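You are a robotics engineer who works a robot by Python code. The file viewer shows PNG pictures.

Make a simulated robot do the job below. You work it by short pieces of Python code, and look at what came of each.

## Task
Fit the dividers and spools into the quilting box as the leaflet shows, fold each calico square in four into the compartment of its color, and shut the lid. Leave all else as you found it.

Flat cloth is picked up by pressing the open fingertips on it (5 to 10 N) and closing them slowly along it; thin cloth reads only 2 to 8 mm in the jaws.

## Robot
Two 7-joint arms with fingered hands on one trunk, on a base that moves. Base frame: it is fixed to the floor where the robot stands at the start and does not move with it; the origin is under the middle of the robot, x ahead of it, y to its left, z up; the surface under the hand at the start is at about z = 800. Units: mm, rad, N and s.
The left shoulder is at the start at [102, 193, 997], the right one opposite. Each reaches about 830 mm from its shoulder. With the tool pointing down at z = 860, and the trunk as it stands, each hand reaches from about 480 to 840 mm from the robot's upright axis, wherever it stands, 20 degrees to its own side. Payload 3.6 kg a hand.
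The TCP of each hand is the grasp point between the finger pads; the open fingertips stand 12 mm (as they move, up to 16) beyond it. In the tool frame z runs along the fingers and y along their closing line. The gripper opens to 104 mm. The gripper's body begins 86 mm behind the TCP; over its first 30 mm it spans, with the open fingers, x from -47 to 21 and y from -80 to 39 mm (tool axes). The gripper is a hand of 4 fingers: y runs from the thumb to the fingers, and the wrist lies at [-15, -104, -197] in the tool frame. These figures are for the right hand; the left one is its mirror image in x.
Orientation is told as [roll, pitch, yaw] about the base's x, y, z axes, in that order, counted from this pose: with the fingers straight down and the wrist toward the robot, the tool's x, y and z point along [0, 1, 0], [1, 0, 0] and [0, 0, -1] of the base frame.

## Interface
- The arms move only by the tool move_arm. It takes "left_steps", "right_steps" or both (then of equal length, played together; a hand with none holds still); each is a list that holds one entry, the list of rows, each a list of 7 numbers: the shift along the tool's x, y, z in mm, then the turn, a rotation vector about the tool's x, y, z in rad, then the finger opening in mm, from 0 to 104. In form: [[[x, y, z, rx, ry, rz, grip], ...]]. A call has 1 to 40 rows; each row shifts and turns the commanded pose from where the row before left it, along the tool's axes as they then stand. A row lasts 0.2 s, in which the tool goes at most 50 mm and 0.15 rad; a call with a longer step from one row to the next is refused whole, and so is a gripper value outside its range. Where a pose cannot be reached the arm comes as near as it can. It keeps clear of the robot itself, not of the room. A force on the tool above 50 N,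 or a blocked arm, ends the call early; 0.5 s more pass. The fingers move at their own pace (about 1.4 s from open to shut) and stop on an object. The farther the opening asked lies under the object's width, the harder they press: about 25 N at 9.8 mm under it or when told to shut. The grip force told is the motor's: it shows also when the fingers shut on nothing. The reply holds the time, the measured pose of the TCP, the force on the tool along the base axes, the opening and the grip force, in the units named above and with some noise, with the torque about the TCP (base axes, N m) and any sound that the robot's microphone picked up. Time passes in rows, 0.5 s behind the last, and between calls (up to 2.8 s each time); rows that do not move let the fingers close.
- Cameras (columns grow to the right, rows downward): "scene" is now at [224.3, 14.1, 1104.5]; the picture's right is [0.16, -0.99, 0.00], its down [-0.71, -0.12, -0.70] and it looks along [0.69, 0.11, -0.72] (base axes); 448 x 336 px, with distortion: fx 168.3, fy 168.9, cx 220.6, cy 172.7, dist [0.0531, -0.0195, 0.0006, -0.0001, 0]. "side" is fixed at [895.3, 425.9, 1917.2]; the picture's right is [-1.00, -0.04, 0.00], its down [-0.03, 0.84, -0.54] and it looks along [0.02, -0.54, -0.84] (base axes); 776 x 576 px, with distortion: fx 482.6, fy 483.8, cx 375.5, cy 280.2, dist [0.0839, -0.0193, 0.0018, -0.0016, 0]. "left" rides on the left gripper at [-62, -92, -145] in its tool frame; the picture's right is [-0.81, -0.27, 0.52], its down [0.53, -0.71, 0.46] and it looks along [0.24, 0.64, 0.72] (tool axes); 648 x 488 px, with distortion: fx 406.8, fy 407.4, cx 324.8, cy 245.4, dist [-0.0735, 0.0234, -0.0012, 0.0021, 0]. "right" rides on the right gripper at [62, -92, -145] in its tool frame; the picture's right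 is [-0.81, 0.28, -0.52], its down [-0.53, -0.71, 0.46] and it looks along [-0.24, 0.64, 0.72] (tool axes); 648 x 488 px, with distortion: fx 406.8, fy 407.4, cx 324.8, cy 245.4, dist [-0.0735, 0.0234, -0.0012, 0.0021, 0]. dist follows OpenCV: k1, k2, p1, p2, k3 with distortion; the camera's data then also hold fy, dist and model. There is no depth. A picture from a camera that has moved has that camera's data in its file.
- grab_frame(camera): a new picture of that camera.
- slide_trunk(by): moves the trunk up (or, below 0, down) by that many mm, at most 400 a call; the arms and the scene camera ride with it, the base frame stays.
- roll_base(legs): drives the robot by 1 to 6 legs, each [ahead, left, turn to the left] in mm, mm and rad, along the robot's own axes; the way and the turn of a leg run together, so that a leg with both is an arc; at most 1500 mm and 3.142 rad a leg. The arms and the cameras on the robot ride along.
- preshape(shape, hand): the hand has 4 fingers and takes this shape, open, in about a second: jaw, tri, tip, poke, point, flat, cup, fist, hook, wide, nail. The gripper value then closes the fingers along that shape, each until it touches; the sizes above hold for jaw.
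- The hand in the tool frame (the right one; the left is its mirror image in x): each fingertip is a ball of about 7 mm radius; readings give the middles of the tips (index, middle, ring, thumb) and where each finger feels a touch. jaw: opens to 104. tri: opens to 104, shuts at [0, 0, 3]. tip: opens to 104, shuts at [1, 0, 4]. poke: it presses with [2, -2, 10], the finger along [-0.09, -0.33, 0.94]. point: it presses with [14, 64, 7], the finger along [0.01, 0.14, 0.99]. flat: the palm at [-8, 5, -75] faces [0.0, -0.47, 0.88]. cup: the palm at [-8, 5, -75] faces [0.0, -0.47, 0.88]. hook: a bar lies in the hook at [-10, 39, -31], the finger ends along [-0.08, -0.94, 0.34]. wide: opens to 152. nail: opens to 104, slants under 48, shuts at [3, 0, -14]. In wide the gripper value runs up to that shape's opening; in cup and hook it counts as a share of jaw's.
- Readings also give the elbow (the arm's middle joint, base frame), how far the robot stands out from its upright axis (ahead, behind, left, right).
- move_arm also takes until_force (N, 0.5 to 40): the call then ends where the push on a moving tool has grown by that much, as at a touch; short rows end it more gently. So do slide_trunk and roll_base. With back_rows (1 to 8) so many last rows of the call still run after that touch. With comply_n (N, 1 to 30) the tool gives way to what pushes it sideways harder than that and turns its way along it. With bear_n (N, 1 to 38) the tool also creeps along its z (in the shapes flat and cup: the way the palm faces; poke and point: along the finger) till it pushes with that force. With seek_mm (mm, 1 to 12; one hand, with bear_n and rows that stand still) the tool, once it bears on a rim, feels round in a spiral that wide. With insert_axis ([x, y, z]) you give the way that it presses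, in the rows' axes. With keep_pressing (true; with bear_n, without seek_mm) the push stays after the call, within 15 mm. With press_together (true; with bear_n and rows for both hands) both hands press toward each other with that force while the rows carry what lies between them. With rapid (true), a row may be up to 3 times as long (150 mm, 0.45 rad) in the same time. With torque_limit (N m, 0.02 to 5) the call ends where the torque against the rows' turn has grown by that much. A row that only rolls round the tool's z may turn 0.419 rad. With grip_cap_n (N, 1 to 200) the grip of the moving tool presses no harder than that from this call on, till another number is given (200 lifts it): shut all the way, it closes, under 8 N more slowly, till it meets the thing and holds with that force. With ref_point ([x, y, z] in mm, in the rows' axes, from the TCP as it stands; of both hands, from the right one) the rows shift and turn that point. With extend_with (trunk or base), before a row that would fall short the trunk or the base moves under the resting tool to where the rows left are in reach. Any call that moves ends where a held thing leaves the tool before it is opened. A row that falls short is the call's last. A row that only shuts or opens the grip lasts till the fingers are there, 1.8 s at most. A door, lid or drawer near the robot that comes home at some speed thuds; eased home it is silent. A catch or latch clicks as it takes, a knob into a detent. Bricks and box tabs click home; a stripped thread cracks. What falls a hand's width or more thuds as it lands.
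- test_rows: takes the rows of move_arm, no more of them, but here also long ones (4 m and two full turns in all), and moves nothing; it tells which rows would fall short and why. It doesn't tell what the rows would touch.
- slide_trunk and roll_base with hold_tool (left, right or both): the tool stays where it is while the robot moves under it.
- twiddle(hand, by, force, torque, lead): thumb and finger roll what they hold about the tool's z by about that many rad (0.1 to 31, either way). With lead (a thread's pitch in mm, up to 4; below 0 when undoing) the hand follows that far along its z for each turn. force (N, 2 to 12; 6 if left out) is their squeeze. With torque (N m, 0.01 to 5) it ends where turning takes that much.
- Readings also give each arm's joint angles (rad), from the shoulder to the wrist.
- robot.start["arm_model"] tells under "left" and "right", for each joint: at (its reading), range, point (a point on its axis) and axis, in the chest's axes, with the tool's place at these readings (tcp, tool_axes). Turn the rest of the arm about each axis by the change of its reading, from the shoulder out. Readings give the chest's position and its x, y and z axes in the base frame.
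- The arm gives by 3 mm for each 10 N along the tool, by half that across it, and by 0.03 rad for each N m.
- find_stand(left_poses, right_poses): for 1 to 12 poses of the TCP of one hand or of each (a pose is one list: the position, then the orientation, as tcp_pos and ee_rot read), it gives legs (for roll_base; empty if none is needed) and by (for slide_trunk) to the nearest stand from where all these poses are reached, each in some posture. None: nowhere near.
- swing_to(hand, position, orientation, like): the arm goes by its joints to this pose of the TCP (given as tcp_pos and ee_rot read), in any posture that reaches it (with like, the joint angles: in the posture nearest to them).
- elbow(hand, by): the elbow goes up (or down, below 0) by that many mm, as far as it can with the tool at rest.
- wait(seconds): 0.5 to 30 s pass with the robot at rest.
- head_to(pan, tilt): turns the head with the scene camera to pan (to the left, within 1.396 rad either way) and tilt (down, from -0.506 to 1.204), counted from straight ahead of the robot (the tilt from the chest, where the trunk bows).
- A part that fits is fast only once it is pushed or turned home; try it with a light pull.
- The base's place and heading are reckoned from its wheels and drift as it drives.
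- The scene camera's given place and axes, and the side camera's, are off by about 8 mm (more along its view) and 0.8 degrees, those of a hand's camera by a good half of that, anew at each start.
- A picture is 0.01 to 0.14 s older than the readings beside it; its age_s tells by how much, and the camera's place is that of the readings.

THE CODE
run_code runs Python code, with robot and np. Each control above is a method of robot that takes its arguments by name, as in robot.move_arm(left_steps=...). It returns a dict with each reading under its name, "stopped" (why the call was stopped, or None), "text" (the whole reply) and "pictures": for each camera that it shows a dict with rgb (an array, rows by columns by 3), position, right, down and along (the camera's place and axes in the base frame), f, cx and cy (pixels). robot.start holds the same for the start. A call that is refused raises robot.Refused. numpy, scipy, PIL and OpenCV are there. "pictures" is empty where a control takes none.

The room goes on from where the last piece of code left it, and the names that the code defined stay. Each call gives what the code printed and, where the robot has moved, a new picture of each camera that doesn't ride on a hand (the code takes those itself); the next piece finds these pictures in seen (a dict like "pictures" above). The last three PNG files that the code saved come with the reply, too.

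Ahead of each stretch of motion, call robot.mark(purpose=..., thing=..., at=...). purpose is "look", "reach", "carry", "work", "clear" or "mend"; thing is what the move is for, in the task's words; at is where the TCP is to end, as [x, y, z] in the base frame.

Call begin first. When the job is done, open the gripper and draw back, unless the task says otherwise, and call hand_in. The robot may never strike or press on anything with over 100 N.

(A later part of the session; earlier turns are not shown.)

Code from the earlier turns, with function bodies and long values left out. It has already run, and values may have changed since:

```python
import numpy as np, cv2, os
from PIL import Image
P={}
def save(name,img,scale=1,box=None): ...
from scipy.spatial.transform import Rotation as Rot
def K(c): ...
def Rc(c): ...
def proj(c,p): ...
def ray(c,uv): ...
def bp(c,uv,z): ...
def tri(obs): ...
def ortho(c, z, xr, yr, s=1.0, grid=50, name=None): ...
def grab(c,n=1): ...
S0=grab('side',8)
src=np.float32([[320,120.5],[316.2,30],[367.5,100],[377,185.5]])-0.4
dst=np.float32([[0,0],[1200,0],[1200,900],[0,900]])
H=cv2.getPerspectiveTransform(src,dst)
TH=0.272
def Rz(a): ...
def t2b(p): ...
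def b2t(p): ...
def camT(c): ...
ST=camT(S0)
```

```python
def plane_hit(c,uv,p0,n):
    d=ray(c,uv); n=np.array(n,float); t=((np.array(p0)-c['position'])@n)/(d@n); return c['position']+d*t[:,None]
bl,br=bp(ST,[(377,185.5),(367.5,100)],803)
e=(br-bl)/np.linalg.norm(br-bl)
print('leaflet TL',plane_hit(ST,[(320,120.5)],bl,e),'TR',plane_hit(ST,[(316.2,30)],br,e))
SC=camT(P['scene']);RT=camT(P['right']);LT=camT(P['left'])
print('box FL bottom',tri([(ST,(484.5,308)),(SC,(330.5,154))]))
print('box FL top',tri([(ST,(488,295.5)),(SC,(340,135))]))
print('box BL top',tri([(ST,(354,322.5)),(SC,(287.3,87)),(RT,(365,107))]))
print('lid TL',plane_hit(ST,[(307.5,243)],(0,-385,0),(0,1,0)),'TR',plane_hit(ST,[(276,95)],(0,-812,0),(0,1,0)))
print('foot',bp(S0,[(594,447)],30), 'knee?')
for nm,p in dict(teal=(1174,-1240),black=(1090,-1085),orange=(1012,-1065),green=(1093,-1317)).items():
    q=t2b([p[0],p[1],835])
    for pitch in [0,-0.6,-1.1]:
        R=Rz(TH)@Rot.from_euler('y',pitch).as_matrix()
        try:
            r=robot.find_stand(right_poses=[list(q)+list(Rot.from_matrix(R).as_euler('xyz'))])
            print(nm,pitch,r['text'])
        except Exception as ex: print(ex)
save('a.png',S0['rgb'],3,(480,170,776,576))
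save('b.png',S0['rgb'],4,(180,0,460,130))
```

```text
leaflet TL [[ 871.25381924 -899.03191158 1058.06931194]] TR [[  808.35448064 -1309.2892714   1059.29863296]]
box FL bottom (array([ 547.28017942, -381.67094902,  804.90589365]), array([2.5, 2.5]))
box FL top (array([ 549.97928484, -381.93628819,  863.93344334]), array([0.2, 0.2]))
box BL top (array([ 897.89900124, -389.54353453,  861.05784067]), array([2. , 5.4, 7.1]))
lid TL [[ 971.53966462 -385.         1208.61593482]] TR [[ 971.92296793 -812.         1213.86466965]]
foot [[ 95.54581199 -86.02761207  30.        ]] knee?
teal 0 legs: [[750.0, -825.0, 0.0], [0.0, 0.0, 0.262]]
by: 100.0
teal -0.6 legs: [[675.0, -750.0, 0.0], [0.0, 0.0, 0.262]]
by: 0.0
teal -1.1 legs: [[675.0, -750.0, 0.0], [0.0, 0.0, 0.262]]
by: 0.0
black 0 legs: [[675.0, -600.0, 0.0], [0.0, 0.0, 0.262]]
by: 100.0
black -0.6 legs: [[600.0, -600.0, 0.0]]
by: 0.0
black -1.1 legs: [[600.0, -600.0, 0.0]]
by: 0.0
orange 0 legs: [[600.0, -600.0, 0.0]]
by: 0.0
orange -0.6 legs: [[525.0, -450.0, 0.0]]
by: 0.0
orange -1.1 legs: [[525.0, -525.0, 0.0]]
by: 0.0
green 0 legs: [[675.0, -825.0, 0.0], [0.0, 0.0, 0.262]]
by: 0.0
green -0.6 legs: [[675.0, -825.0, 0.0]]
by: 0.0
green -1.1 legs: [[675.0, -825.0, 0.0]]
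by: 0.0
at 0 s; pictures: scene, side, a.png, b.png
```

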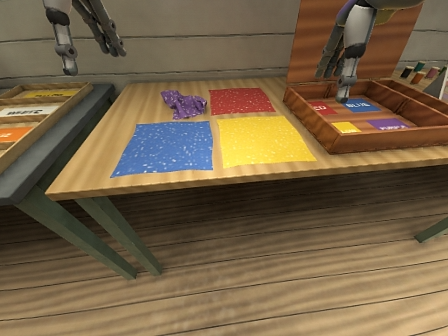

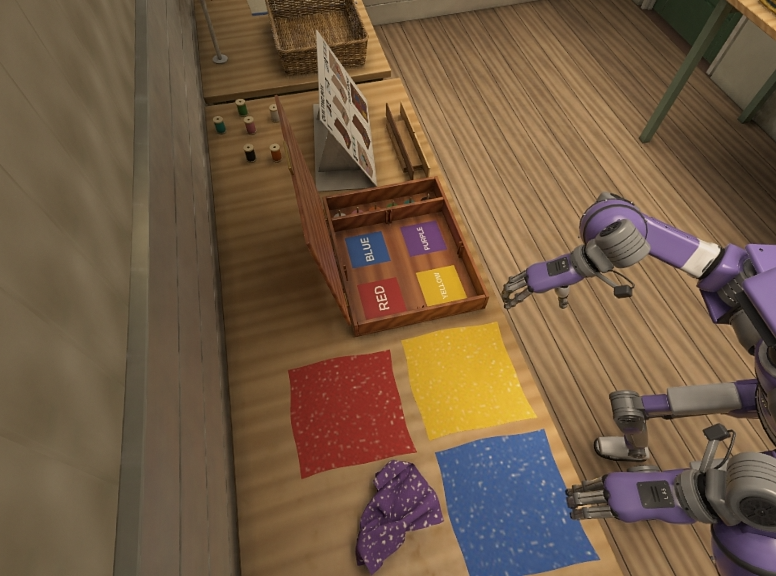

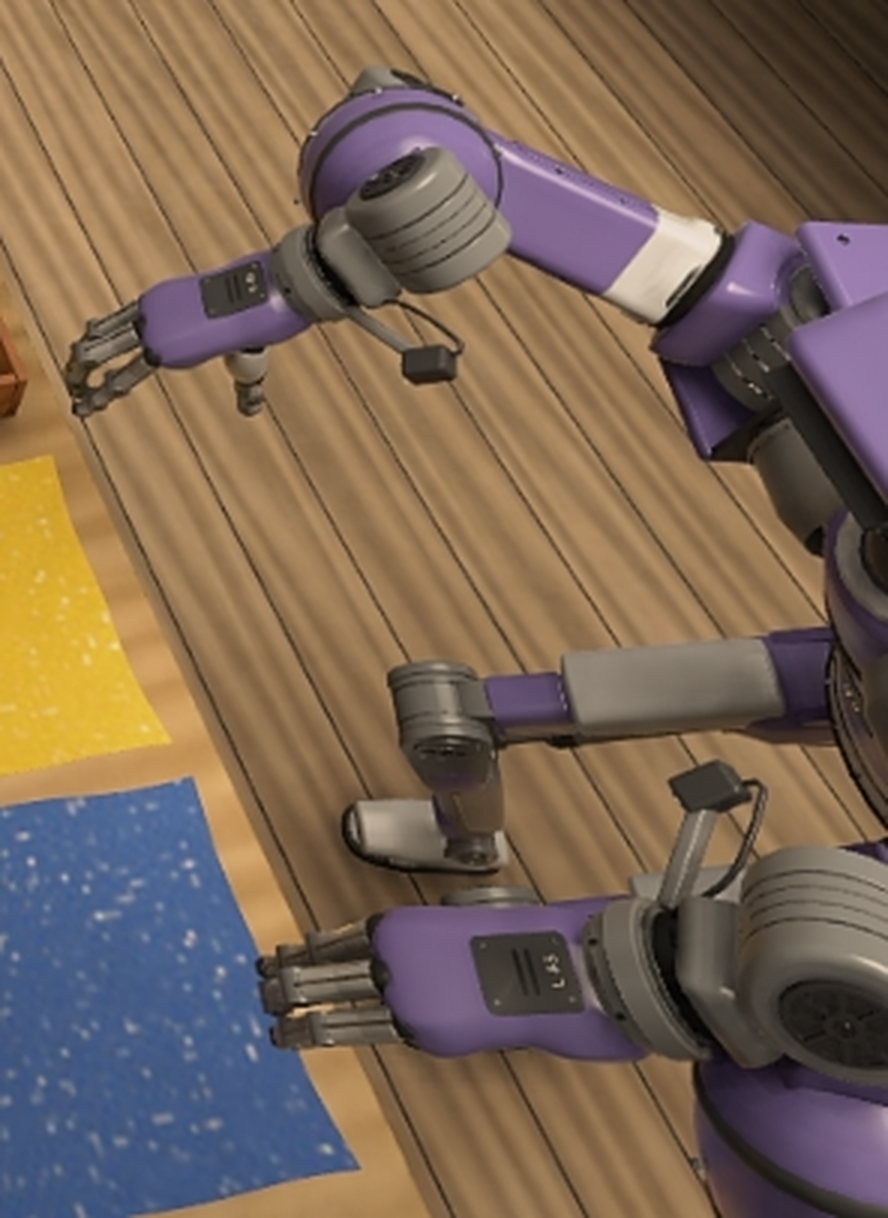

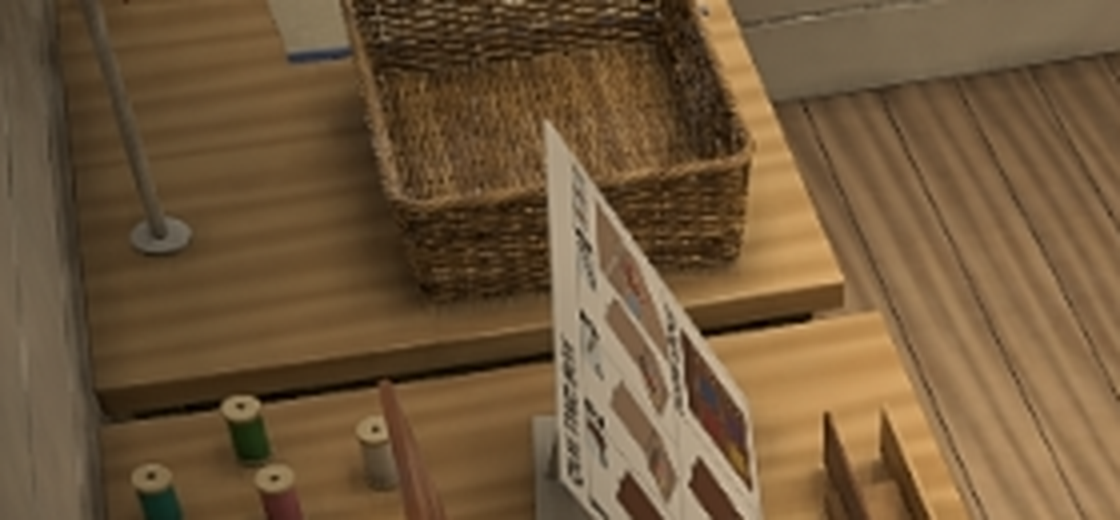

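```python
from scipy.optimize import least_squares
AM=robot.start['arm_model']
R0=np.array([[0,1,0],[1,0,0],[0,0,-1.]]).T
def eul2R(e): return Rot.from_euler('xyz',e).as_matrix()@R0
def R2eul(R): return Rot.from_matrix(R@R0.T).as_euler('xyz')
def rod(a,t):
    x,y,z=a;c=np.cos(t);s=np.sin(t);C=1-c
    return np.array([[c+x*x*C,x*y*C-z*s,x*z*C+y*s],[y*x*C+z*s,c+y*y*C,y*z*C-x*s],[z*x*C-y*s,z*y*C+x*s,c+z*z*C]])
ARM={}
for h in AM:
    m=AM[h];ax=np.array(m['axis']);ax/=np.linalg.norm(ax,axis=1)[:,None]
    u,s,vt=np.linalg.svd(np.array(m['tool_axes']).T)
    ARM[h]=dict(at=np.array(m['at']),lo=np.array(m['range'])[:,0],hi=np.array(m['range'])[:,1],pt=np.array(m['point']),ax=ax,tcp=np.array(m['tcp']),R=u@vt)
def fk(h,q,ch):
    m=ARM[h];R=ch[1].copy();t=ch[0].copy();pts=[];axs=[]
    for i in range(7):
        p=R@m['pt'][i]+t;pts.append(p);axs.append(R@m['ax'][i])
        R=R@rod(m['ax'][i],q[i]-m['at'][i]);t=p-R@m['pt'][i]
    return R@m['tcp']+t,R@m['R'],np.array(pts),np.array(axs)
def chest(r): return (np.array(r['chest position'],float),np.array(r['chest axes'],float).T)
def ik(h,p,R,ch,q0,it=60,marg=0.03):
    m=ARM[h];q=np.array(q0,float);lo=m['lo']+marg;hi=m['hi']-marg
    for k in range(it):
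        t,Rr,pts,axs=fk(h,q,ch)
        e=np.r_[(p-t)/300,Rot.from_matrix(R@Rr.T).as_rotvec()]
        if np.linalg.norm(e)<1e-3: break
        J=np.r_[np.cross(axs,t-pts).T/300,axs.T]
        w=np.ones(7)
        for _ in range(3):
            Jw=J*w
            dq=w*(Jw.T@np.linalg.solve(Jw@Jw.T+1e-3*np.eye(6),e))
            bad=((q<=lo+1e-6)&(dq<0))|((q>=hi-1e-6)&(dq>0))
            if not bad.any(): break
            w[bad]=0
        n=np.abs(dq).max()
        if n>0.4: dq*=0.4/n
        q=np.clip(q+dq,lo,hi)
    return q,np.linalg.norm(e)
r0=robot.start
CH0=chest(r0)
for h in AM:
    t,R,pts,_=fk(h,r0[h+'_joint angles'],CH0);print(h,t.round(1),R2eul(R).round(3),pts.round(0).tolist())
def chest_at(u,v,hd,ch=CH0):  # in table frame
    return (np.array([u,v,0.])+Rz(hd)@ch[0],Rz(hd)@ch[1])
def Ry_(yaw=0,pitch=0,roll=0): return eul2R([roll,pitch,yaw])
def margin(h,q): return np.minimum(q-ARM[h]['lo'],ARM[h]['hi']-q).min()
def chain(h,poses,ch,q0):
    out=[];q=q0
    for p,R in poses:
        q,e=ik(h,np.array(p,float),R,ch,q);out.append((round(e,3),round(margin(h,q),2)))
    return out
for h,sg in [('right',1),('left',-1)]:
  for u in [0,60,120]:
    for v in ([-550,-650,-750] if h=='right' else [-800,-900,-1000]):
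        poses=[((560,-1035,920),Ry_()),((560,-1035,845),Ry_()),((720,-560,920),Ry_()),((720,-560,845),Ry_()),((605,-1035,845),Ry_()),((680,-700,930),Ry_(sg*0.8)),((720,-560,920),Ry_(sg*1.57)),((720,-560,845),Ry_(sg*1.57))]
        print(h,u,v,chain(h,poses,chest_at(u,v,0),r0[h+'_joint angles']))
```

```text
left [ 519.3  262.3 1035.9] [0.    0.002 0.   ] [[102.0, 125.0, 997.0], [102.0, 193.0, 997.0], [159.0, 267.0, 994.0], [309.0, 428.0, 1010.0], [358.0, 392.0, 1086.0], [415.0, 277.0, 1233.0], [448.0, 277.0, 1189.0]]
right [ 568.  -124.  1001.3] [ 0.    -0.001 -0.002] [[102.0, -124.0, 997.0], [102.0, -192.0, 997.0], [178.0, -246.0, 1001.0], [369.0, -353.0, 1027.0], [417.0, -292.0, 1086.0], [463.0, -139.0, 1198.0], [497.0, -139.0, 1155.0]]
right 0 -550 [(np.float64(0.044), np.float64(0.03)), (np.float64(0.026), np.float64(0.03)), (np.float64(0.0), np.float64(0.29)), (np.float64(0.001), np.float64(0.38)), (np.float64(0.049), np.float64(0.03)), (np.float64(0.432), np.float64(0.03)), (np.float64(0.999), np.float64(0.03)), (np.float64(0.637), np.float64(0.03))]
right 0 -650 [(np.float64(0.0), np.float64(0.26)), (np.float64(0.001), np.float64(0.31)), (np.float64(0.0), np.float64(0.17)), (np.float64(0.0), np.float64(0.24)), (np.float64(0.0), np.float64(0.23)), (np.float64(0.321), np.float64(0.03)), (np.float64(0.818), np.float64(0.03)), (np.float64(1.288), np.float64(0.03))]
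right 0 -750 [(np.float64(0.0), np.float64(0.41)), (np.float64(0.001), np.float64(0.51)), (np.float64(0.308), np.float64(0.03)), (np.float64(0.204), np.float64(0.03)), (np.float64(1.003), np.float64(0.03)), (np.float64(0.542), np.float64(0.03)), (np.float64(1.302), np.float64(0.03)), (np.float64(1.422), np.float64(0.03))]
right 60 -550 [(np.float64(0.027), np.float64(0.03)), (np.float64(0.014), np.float64(0.03)), (np.float64(0.001), np.float64(0.23)), (np.float64(0.0), np.float64(0.32)), (np.float64(0.022), np.float64(0.03)), (np.float64(0.252), np.float64(0.03)), (np.float64(1.192), np.float64(0.03)), (np.float64(0.537), np.float64(0.03))]
right 60 -650 [(np.float64(0.001), np.float64(0.33)), (np.float64(0.0), np.float64(0.39)), (np.float64(0.001), np.float64(0.34)), (np.float64(0.001), np.float64(0.39)), (np.float64(0.0), np.float64(0.32)), (np.float64(0.011), np.float64(0.03)), (np.float64(1.215), np.float64(0.03)), (np.float64(0.906), np.float64(0.03))]
right 60 -750 [(np.float64(0.0), np.float64(0.35)), (np.float64(0.001), np.float64(0.28)), (np.float64(0.016), np.float64(0.03)), (np.float64(0.0), np.float64(0.05)), (np.float64(0.0), np.float64(0.45)), (np.float64(0.0), np.float64(0.15)), (np.float64(0.706), np.float64(0.03)), (np.float64(1.138), np.float64(0.03))]
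right 120 -550 [(np.float64(0.03), np.float64(0.03)), (np.float64(0.023), np.float64(0.03)), (np.float64(0.0), np.float64(0.23)), (np.float64(0.0), np.float64(0.32)), (np.float64(0.014), np.float64(0.03)), (np.float64(0.085), np.float64(0.03)), (np.float64(0.967), np.float64(0.03)), (np.float64(0.451), np.float64(0.03))]
right 120 -650 [(np.float64(0.0), np.float64(0.35)), (np.float64(0.0), np.float64(0.28)), (np.float64(0.0), np.float64(0.26)), (np.float64(0.001), np.float64(0.34)), (np.float64(0.001), np.float64(0.39)), (np.float64(0.001), np.float64(0.16)), (np.float64(1.071), np.float64(0.03)), (np.float64(0.737), np.float64(0.03))]
right 120 -750 [(np.float64(0.0), np.float64(0.16)), (np.float64(0.0), np.float64(0.07)), (np.float64(0.001), np.float64(0.14)), (np.float64(0.001), np.float64(0.17)), (np.float64(0.0), np.float64(0.23)), (np.float64(0.0), np.float64(0.32)), (np.float64(1.105), np.float64(0.03)), (np.float64(1.085), np.float64(0.03))]
left 0 -800 [(np.float64(0.001), np.float64(0.03)), (np.float64(0.001), np.float64(0.06)), (np.float64(0.0), np.float64(0.59)), (np.float64(0.001), np.float64(0.72)), (np.float64(0.033), np.float64(0.03)), (np.float64(0.001), np.float64(0.55)), (np.float64(0.203), np.float64(0.03)), (np.float64(0.173), np.float64(0.03))]
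left 0 -900 [(np.float64(0.0), np.float64(0.19)), (np.float64(0.001), np.float64(0.27)), (np.float64(0.0), np.float64(0.66)), (np.float64(0.001), np.float64(0.8)), (np.float64(0.0), np.float64(0.35)), (np.float64(0.0), np.float64(0.59)), (np.float64(0.304), np.float64(0.04)), (np.float64(0.28), np.float64(0.09))]
left 0 -1000 [(np.float64(0.0), np.float64(0.11)), (np.float64(0.001), np.float64(0.2)), (np.float64(0.0), np.float64(0.59)), (np.float64(0.0), np.float64(0.73)), (np.float64(0.0), np.float64(0.3)), (np.float64(0.001), np.float64(0.48)), (np.float64(0.441), np.float64(0.03)), (np.float64(0.431), np.float64(0.07))]
left 60 -800 [(np.float64(0.0), np.float64(0.06)), (np.float64(0.001), np.float64(0.08)), (np.float64(0.0), np.float64(0.6)), (np.float64(0.0), np.float64(0.74)), (np.float64(0.0), np.float64(0.06)), (np.float64(0.0), np.float64(0.68)), (np.float64(0.006), np.float64(0.15)), (np.float64(0.0), np.float64(0.29))]
left 60 -900 [(np.float64(0.0), np.float64(0.13)), (np.float64(0.001), np.float64(0.21)), (np.float64(0.0), np.float64(0.65)), (np.float64(0.0), np.float64(0.81)), (np.float64(0.0), np.float64(0.29)), (np.float64(0.0), np.float64(0.64)), (np.float64(0.138), np.float64(0.03)), (np.float64(0.107), np.float64(0.09))]
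left 60 -1000 [(np.float64(0.0), np.float64(0.08)), (np.float64(0.001), np.float64(0.16)), (np.float64(0.0), np.float64(0.67)), (np.float64(0.001), np.float64(0.83)), (np.float64(0.0), np.float64(0.24)), (np.float64(0.001), np.float64(0.55)), (np.float64(0.259), np.float64(0.03)), (np.float64(0.253), np.float64(0.03))]
left 120 -800 [(np.float64(0.0), np.float64(0.07)), (np.float64(0.001), np.float64(0.07)), (np.float64(0.0), np.float64(0.59)), (np.float64(0.0), np.float64(0.63)), (np.float64(0.0), np.float64(0.09)), (np.float64(0.0), np.float64(0.66)), (np.float64(0.0), np.float64(0.29)), (np.float64(0.001), np.float64(0.42))]
left 120 -900 [(np.float64(0.0), np.float64(0.11)), (np.float64(0.001), np.float64(0.18)), (np.float64(0.0), np.float64(0.62)), (np.float64(0.0), np.float64(0.76)), (np.float64(0.0), np.float64(0.23)), (np.float64(0.001), np.float64(0.68)), (np.float64(0.0), np.float64(0.12)), (np.float64(0.0), np.float64(0.25))]
left 120 -1000 [(np.float64(0.0), np.float64(0.08)), (np.float64(0.001), np.float64(0.15)), (np.float64(0.001), np.float64(0.68)), (np.float64(0.0), np.float64(0.83)), (np.float64(0.0), np.float64(0.2)), (np.float64(0.0), np.float64(0.63)), (np.float64(0.098), np.float64(0.12)), (np.float64(0.07), np.float64(0.14))]
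at 0 s; pictures: none, as the robot has not moved
```

```python
from scipy.spatial.transform import Slerp
np.set_printoptions(precision=3,suppress=True,linewidth=170)
ST_={'r':robot.start}
def upd(r,show=True):
    if 'left_tcp_pos' in r: ST_['r']=r
    if show: brief(r)
    return r
def pose(h,r=None):
    r=r or ST_['r']
    return b2t(r[h+'_tcp_pos']),Rz(-TH)@eul2R(r[h+'_ee_rot'])
def chT(r=None):
    c=chest(r or ST_['r']);return (b2t(c[0]),Rz(-TH)@c[1])
def brief(r,hs=('left','right')):
    print('t',r.get('t'),'stopped:',r.get('stopped'))
    for h in hs:
        p,R=pose(h,r)
        print(' ',h,p.round(1),R2eul(R).round(3),'F',b2t(r[h+'_ft_force']).round(1),'M',b2t(r[h+'_wrist_torque']).round(2),'w',r[h+'_width'],'gf',r[h+'_finger_force'],'q',np.round(r[h+'_joint angles'],2))
    known=('t:','left_','right_','trunk travel','robot x','stands out','chest ','head pan')
    for l in r['text'].split('\n'):
        if not l.startswith(known) or 'touch' in l: print('  |',l)
def traj(p0,R0_,g0,wps,v=40,w=0.13,sm=2.0,n=None):
    # wps: (p,R,g[,v]) ; returns list of (p,R,g)
    ts=[0];ps=[np.array(p0,float)];Rs=[R0_];gs=[g0]
    for wp in wps:
        p=ps[-1] if wp[0] is None else np.array(wp[0],float);R=Rs[-1] if wp[1] is None else wp[1];g=gs[-1] if wp[2] is None else wp[2]
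        vv=wp[3] if len(wp)>3 else v
        d=max(np.linalg.norm(p-ps[-1])/vv,Rot.from_matrix(Rs[-1].T@R).magnitude()/w,0.3)
        ts.append(ts[-1]+d);ps.append(p);Rs.append(R);gs.append(g)
    ts=np.array(ts);T=ts[-1]+sm
    N=n or int(np.ceil(T))
    sl=Slerp(ts,Rot.from_matrix(np.array(Rs)));ps=np.array(ps)
    out=[]
    for k in range(1,N+1):
        tt=np.clip(T*k/N-np.linspace(0,sm,15),0,ts[-1])
        p=np.array([np.interp(tt,ts,ps[:,i]).mean() for i in range(3)])
        out.append((p,sl(tt).mean().as_matrix(),float(np.interp(tt,ts,gs).mean())))
    return out
def torows(p0,R0_,tr):
    rows=[];p=p0;R=R0_
    for q,Q,g in tr:
        rows.append([float(x) for x in np.r_[R.T@(q-p),Rot.from_matrix(R.T@Q).as_rotvec(),np.clip(g,0,104)]]);p,R=q,Q
    return rows
G={'left':104.,'right':104.}
def plan(h,wps,**k):
    p,R=pose(h);tr=traj(p,R,G[h],wps,**k);return torows(p,R,tr),tr
def test(h,wps,**k):
    rows,tr=plan(h,wps,**k);r=robot.test_rows(**{h+'_steps':[rows[:40]]});print(len(rows),'rows:',r['text']);return tr
def go(h,wps,v=40,w=0.13,sm=2.0,show=True,**kw):
    rows,tr=plan(h,wps,v=v,w=w,sm=sm)
    for i in range(0,len(rows),40):
        r=robot.move_arm(**{h+'_steps':[rows[i:i+40]]},**kw);upd(r,False)
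        if r['stopped']: break
    G[h]=tr[-1][2]
    if show: brief(r,(h,))
    return r
def go2(wl,wr,v=40,w=0.13,sm=2.0,show=True,**kw):
    n=max(len(plan('left',wl,v=v,w=w,sm=sm)[0]),len(plan('right',wr,v=v,w=w,sm=sm)[0]))
    a,ta=plan('left',wl,v=v,w=w,sm=sm,n=n);b,tb=plan('right',wr,v=v,w=w,sm=sm,n=n)
    for i in range(0,n,40):
        r=robot.move_arm(left_steps=[a[i:i+40]],right_steps=[b[i:i+40]],**kw);upd(r,False)
        if r['stopped']: break
    G['left']=ta[-1][2];G['right']=tb[-1][2]
    if show: brief(r)
    return r
def mark(purpose,thing,p): robot.mark(purpose=purpose,thing=thing,at=[float(x) for x in t2b(p)])
def base_pose(r=None):
    x,y,a=(r or ST_['r'])['robot x, y, heading'];p=b2t([x,y,0]);return p[0],p[1],a-TH
def leg_to(u,v,hd):
    u0,v0,h0=base_pose();d=Rz(-h0)@np.array([u-u0,v-v0,0]);a=hd-h0
    d=Rz(-a/2)@d/(np.sinc(a/2/np.pi));return [float(d[0]),float(d[1]),float(a)]
CAMT={'left':(np.array([-62,-92,-145.]),np.array([[-0.81,-0.27,0.52],[0.53,-0.71,0.46],[0.24,0.64,0.72]])),
      'right':(np.array([62,-92,-145.]),np.array([[-0.81,0.28,-0.52],[-0.53,-0.71,0.46],[-0.24,0.64,0.72]]))}
def simcam(h,p,R):
    c=dict(P[h]);t,M=CAMT[h];c['position']=np.array(p)+R@t
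    c['right'],c['down'],c['along']=R@M[0],R@M[1],R@M[2];return c
LEAF=np.array([[871,-899,1058],[808,-1309,1059],[655,-1285,803],[720,-875,803.]])
ch=chest_at(130,-850,0)
for p,yaw,pit in [((540,-1330,1060),0.5,-0.55),((520,-1300,1060),0.3,-0.65),((520,-1280,1040),0.2,-0.7),((500,-1330,1060),0.35,-0.7)]:
    R=Ry_(yaw,pit);q,e=ik('right',np.array(p,float),R,ch,r0['right_joint angles'])
    print(p,yaw,pit,round(e,3),q.round(2),proj(simcam('right',p,R),LEAF).round(0).tolist(),fk('right',q,ch)[2][[3,5]].round(0).tolist())
```

```text
(540, -1330, 1060) 0.5 -0.55 0.406 [ 2.94  1.82 -1.34  2.03 -1.34  1.31 -2.97] [[193.0, 66.0], [401.0, 249.0], [174.0, 452.0], [16.0, 189.0]] [[190.0, -1352.0, 970.0], [363.0, -1317.0, 1199.0]]
(520, -1300, 1060) 0.3 -0.65 0.214 [ 2.94  1.96 -1.33  2.16 -1.39  1.19 -2.97] [[130.0, 67.0], [370.0, 251.0], [173.0, 478.0], [-70.0, 211.0]] [[156.0, -1341.0, 943.0], [332.0, -1310.0, 1171.0]]
(520, -1280, 1040) 0.2 -0.7 0.121 [ 2.94  2.08 -1.4   2.28 -1.47  1.07 -2.97] [[104.0, 53.0], [367.0, 241.0], [183.0, 484.0], [-121.0, 211.0]] [[132.0, -1329.0, 920.0], [324.0, -1299.0, 1134.0]]
(500, -1330, 1060) 0.35 -0.7 0.322 [ 2.94  2.   -1.28  2.14 -1.36  1.21 -2.97] [[133.0, 86.0], [353.0, 251.0], [159.0, 464.0], [-57.0, 215.0]] [[146.0, -1337.0, 936.0], [312.0, -1321.0, 1173.0]]
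at 0 s; pictures: none, as the robot has not moved
```

```python
from scipy.optimize import minimize
import matplotlib
```

```text
Traceback (most recent call last):
  File "code8", line 3, in <module>
    import matplotlib
ModuleNotFoundError: No module named 'matplotlib'
at 0 s; pictures: none, as the robot has not moved
```

```python
from scipy.optimize import minimize
FREE=np.float32([[5,5],[643,5],[643,160],[480,125],[425,150],[335,220],[355,300],[340,370],[260,450],[260,483],[5,483]])
def infree(uv): return np.array([cv2.pointPolygonTest(FREE,(float(a),float(b)),True) for a,b in uv])
q00=np.array(r0['right_joint angles'])
LP=np.r_[LEAF,[(LEAF[1]+LEAF[2])/2,(LEAF[2]+LEAF[3])/2]]
def cost(q,vs):
    ch=chest_at(130,vs,0)
    t,R,pts,_=fk('right',q,ch);c=simcam('right',t,R)
    uv=proj(c,LP);d=infree(uv)
    J=0.3*np.sum((q-q00)**2)+np.sum(np.minimum(d-5,0)**2)/400
    m=np.minimum(q-ARM['right']['lo'],ARM['right']['hi']-q);J+=50*np.sum(np.minimum(m-0.2,0)**2)
    for x in [t,pts[5],c['position']]: J+=max(0,x[1]+1190)**2/500
    J+=max(0,t[0]-620)**2/500+max(0,1000-t[2])**2/500
    J-=cv2.contourArea(np.float32(uv[:4]))/60000
    return J
for vs in [-850,-900]:
    s=minimize(cost,q00,args=(vs,),method='Powell',options=dict(maxiter=40))
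    q=s.x;t,R,pts,_=fk('right',q,chest_at(130,vs,0));c=simcam('right',t,R)
    print(vs,s.fun,q,t,R2eul(R),pts[[3,5]],c['position'],proj(c,LEAF),infree(proj(c,LP)))
```

```text
-850 0.10103988436063949 [ 2.178  1.46  -0.93   0.678 -1.026  1.813 -2.195] [  581.396 -1424.043  1002.581] [ 1.375  0.856 -0.466] [[  290.27  -1349.741  1011.308]
 [  448.078 -1576.838  1096.901]] [  529.118 -1543.492  1130.368] [[  9.013 407.68 ]
 [ 27.294 207.968]
 [350.975 300.068]
 [212.289 428.843]] [  4.013  22.294   3.921  52.192 126.271  45.842]
-900 -1.0315545930612546 [ 2.813  1.243 -1.209  1.492 -1.375  1.817 -2.514] [  601.243 -1265.622  1120.943] [ 0.377  0.075 -0.105] [[  331.744 -1378.873  1074.781]
 [  501.908 -1342.242  1306.081]] [  522.146 -1253.086  1285.003] [[  9.756   9.765]
 [407.604 150.145]
 [306.689 397.336]
 [  8.104 264.105]] [  4.756  10.566   4.225   3.104   2.968 143.578]
at 0 s; pictures: none, as the robot has not moved
```

```python
u0,v0,h0=base_pose();print(u0,v0,h0)
rel=np.array([468,-385,1130.]);Rrel=eul2R([0.38,0.07,-0.1])
pT=np.array([u0,v0,0])+Rz(h0)@rel;RT_=Rz(h0)@Rrel
test('right',[(pT,RT_,None)])
mark('clear','dividers',pT)
go('right',[(pT,RT_,None)])
leg=leg_to(140,-880,0);print(leg)
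mark('reach','dividers',(658,-618,1037))
r=upd(robot.roll_base(legs=[leg]));print(base_pose(),r['stands out'])
def G_(c,n=3): return camT(grab(c,n))
A={c:G_(c,4) for c in ['left','right','scene','side']}
save('a.png',A['right']['rgb'],2.2);save('b.png',A['left']['rgb'],2);save('c.png',A['scene']['rgb'],3)
```

```text
1.388502825633435 2.000514909519038 -0.276
10 rows: every row is in reach
right fingertips at the last pose, as now bent (base frame): [[526.0, -384.0, 1126.0], [525.0, -399.0, 1118.0], [523.0, -416.0, 1116.0], [409.0, -377.0, 1133.0]]
t 2.5 stopped: None
  right [ 346.2 -494.  1129.1] [ 0.38   0.074 -0.378] F [0.5 0.3 0.6] M [-0.03 -0.    0.  ] w 103.7 gf 0.1 q [ 2.57  1.18 -0.81  1.43 -1.51  1.98 -2.55]
  | right joints allow a turn about the tool's z of: [0.349, -0.524]
[259.4465432894161, -857.2660677002846, 0.276]
t 10.5 stopped: None
  left [ 667.  -607.1 1036.7] [ 0.    -0.001  0.018] F [ 0.4  0.5 -0.4] M [-0.01 -0.03 -0.01] w 103.7 gf 0.0 q [ 2.2   0.91 -0.65  1.88  1.26 -2.    0.71]
  right [  626.  -1250.1  1130.6] [ 0.38   0.069 -0.084] F [ 0.3 -0.6 -0.6] M [-0.01 -0.03  0.  ] w 103.7 gf 0.1 q [ 2.57  1.18 -0.81  1.43 -1.51  1.97 -2.55]
(np.float64(153.1288020174278), np.float64(-880.3032488822856), 0.01899999999999996) [595.0, 295.0, 508.0, 560.0]
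at 10 s; pictures: scene, side, a.png, b.png, c.png
```

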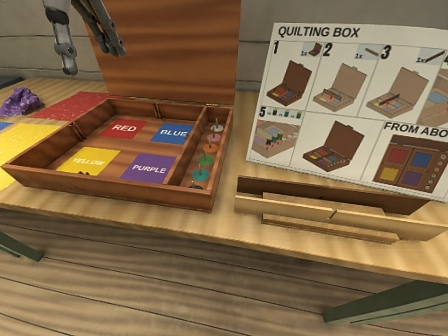

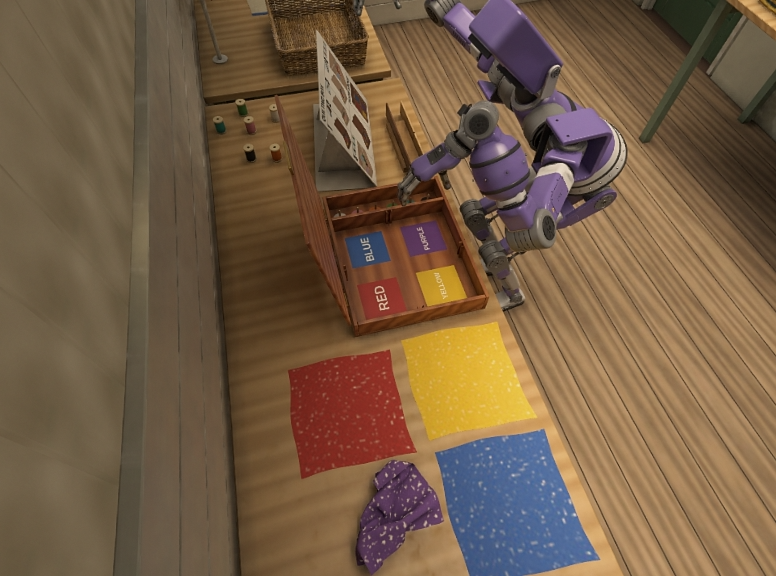

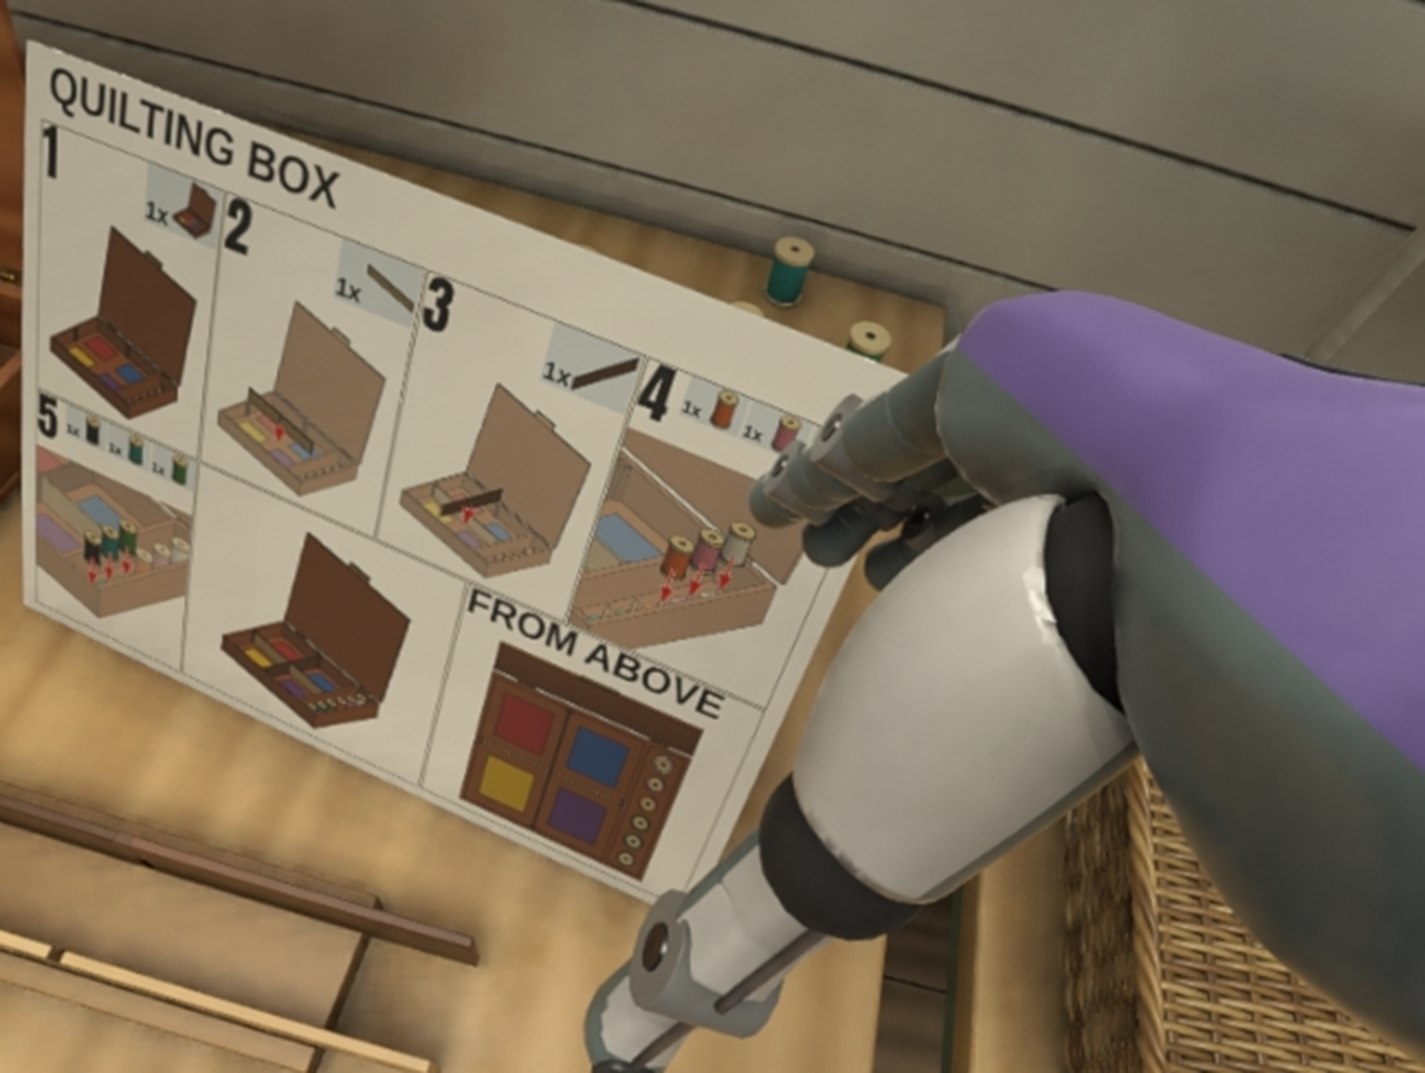

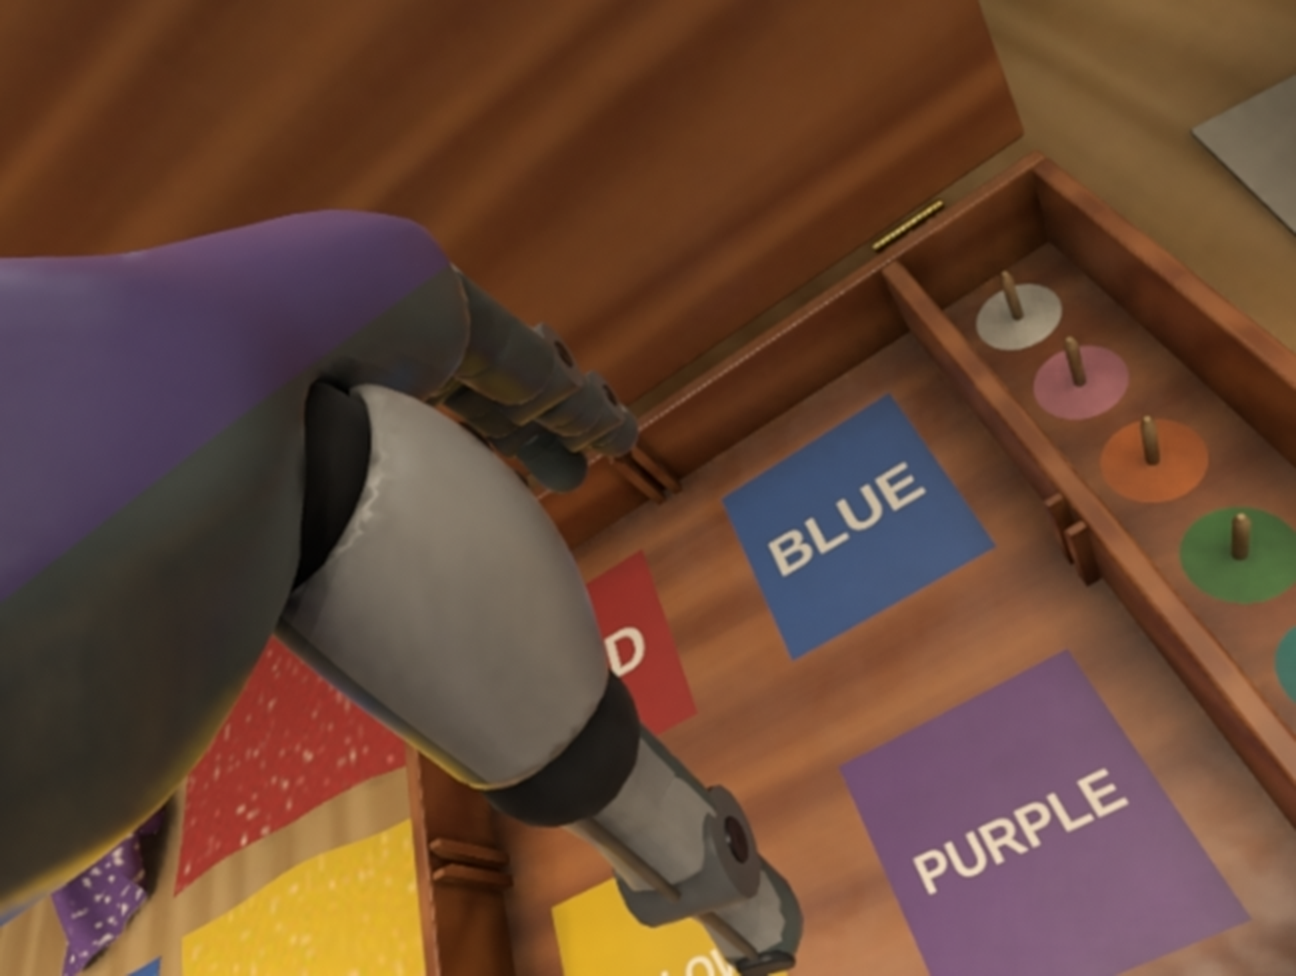

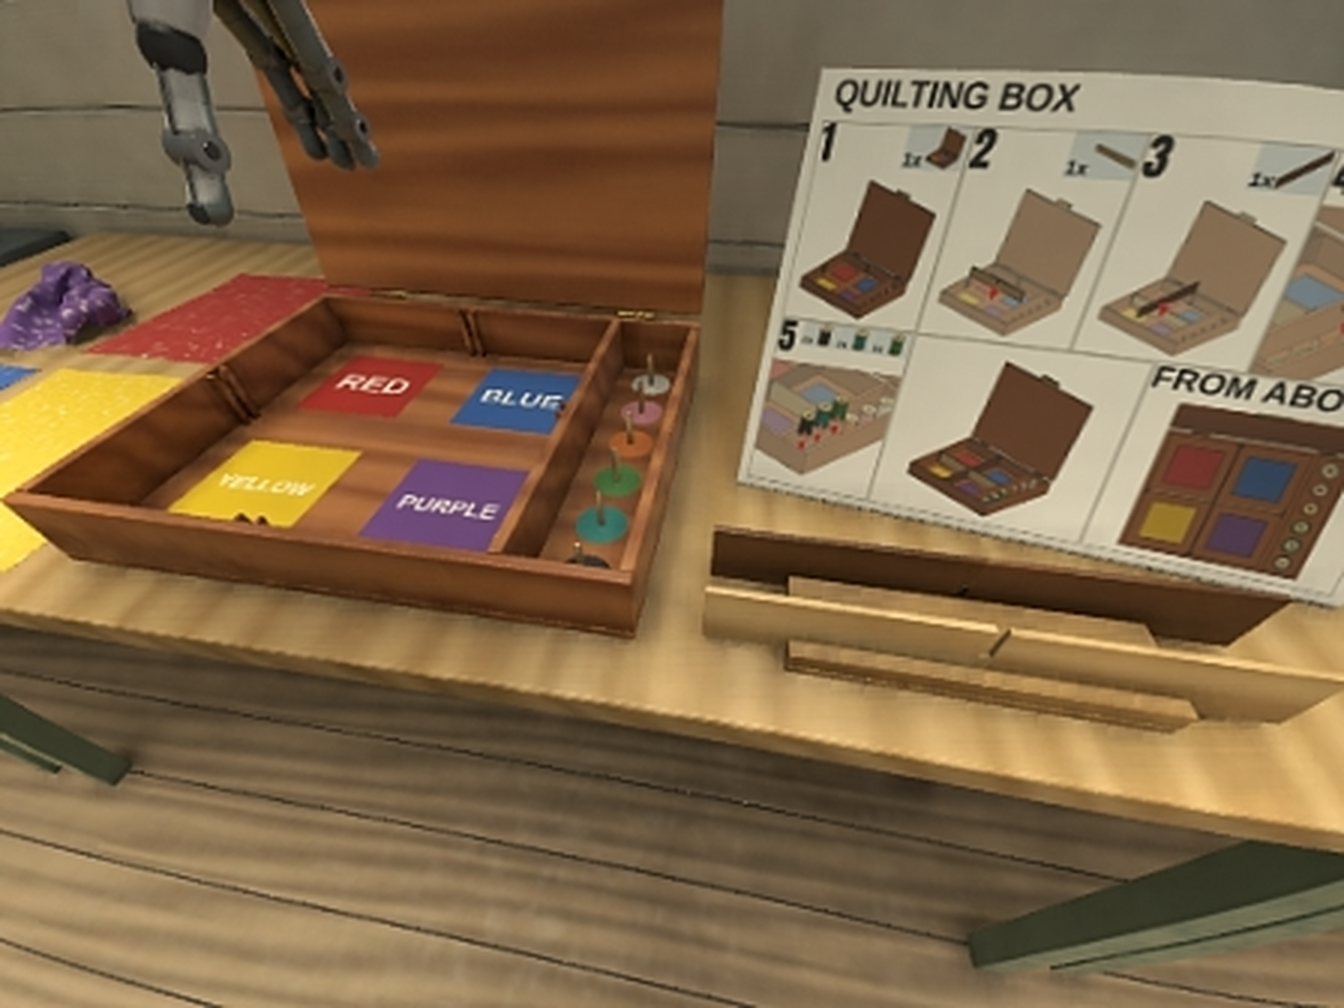

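```python
from PIL import ImageDraw
def zoom(c,box,s,name=None,pts=None,lines=None,gam=1.0,step=10):
    img=c['rgb'] if isinstance(c,dict) else c
    x0,y0,x1,y1=box
    M=np.float32([[s,0,-x0*s],[0,s,-y0*s]])
    im=cv2.warpAffine(img,M,(int((x1-x0)*s),int((y1-y0)*s)),flags=cv2.INTER_CUBIC)
    if gam!=1: im=(255*(im/255.)**gam).astype(np.uint8)
    im=np.ascontiguousarray(im)
    for x in range(int(np.ceil(x0/step))*step,int(x1),step):
        u=int((x-x0)*s);cv2.line(im,(u,0),(u,6),(0,255,255),1);cv2.putText(im,str(x),(u+1,16),0,0.35,(0,255,255),1)
    for y in range(int(np.ceil(y0/step))*step,int(y1),step):
        v=int((y-y0)*s);cv2.line(im,(0,v),(6,v),(0,255,255),1);cv2.putText(im,str(y),(7,v+4),0,0.35,(0,255,255),1)
    f=lambda p:(int(round(np.clip((p[0]-x0)*s,-1e5,1e5)*16)),int(round(np.clip((p[1]-y0)*s,-1e5,1e5)*16)))
    if lines is not None:
        for l in lines:
            cv2.polylines(im,[np.array([f(p) for p in l],np.int32)],False,(0,255,0),1,cv2.LINE_AA,4)
    if pts is not None:
        for p in pts: cv2.circle(im,f(p),48,(0,255,255),1,cv2.LINE_AA,4)
    if name: Image.fromarray(im).save(name)
    return im
def tile(ims,name,cols=2):
    h=max(i.shape[0] for i in ims);w=max(i.shape[1] for i in ims);rows=(len(ims)+cols-1)//cols
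    o=np.zeros((rows*h,cols*w,3),np.uint8)
    for k,i in enumerate(ims): o[k//cols*h:k//cols*h+i.shape[0],k%cols*w:k%cols*w+i.shape[1]]=i
    Image.fromarray(o).save(name)
tile([zoom(A['left'],(505,235,575,305),9,gam=.7),zoom(A['left'],(200,400,270,470),9,gam=.7),zoom(A['left'],(290,195,360,265),9,gam=.7),zoom(A['left'],(590,230,648,300),9,gam=.7)],'a.png')
zoom(A['right'],(0,340,240,488),6,'b.png',gam=.7)
zoom(A['scene'],(225,165,448,255),7,'c.png',gam=.7)
```

```text
at 10 s; pictures: a.png, b.png, c.png
```

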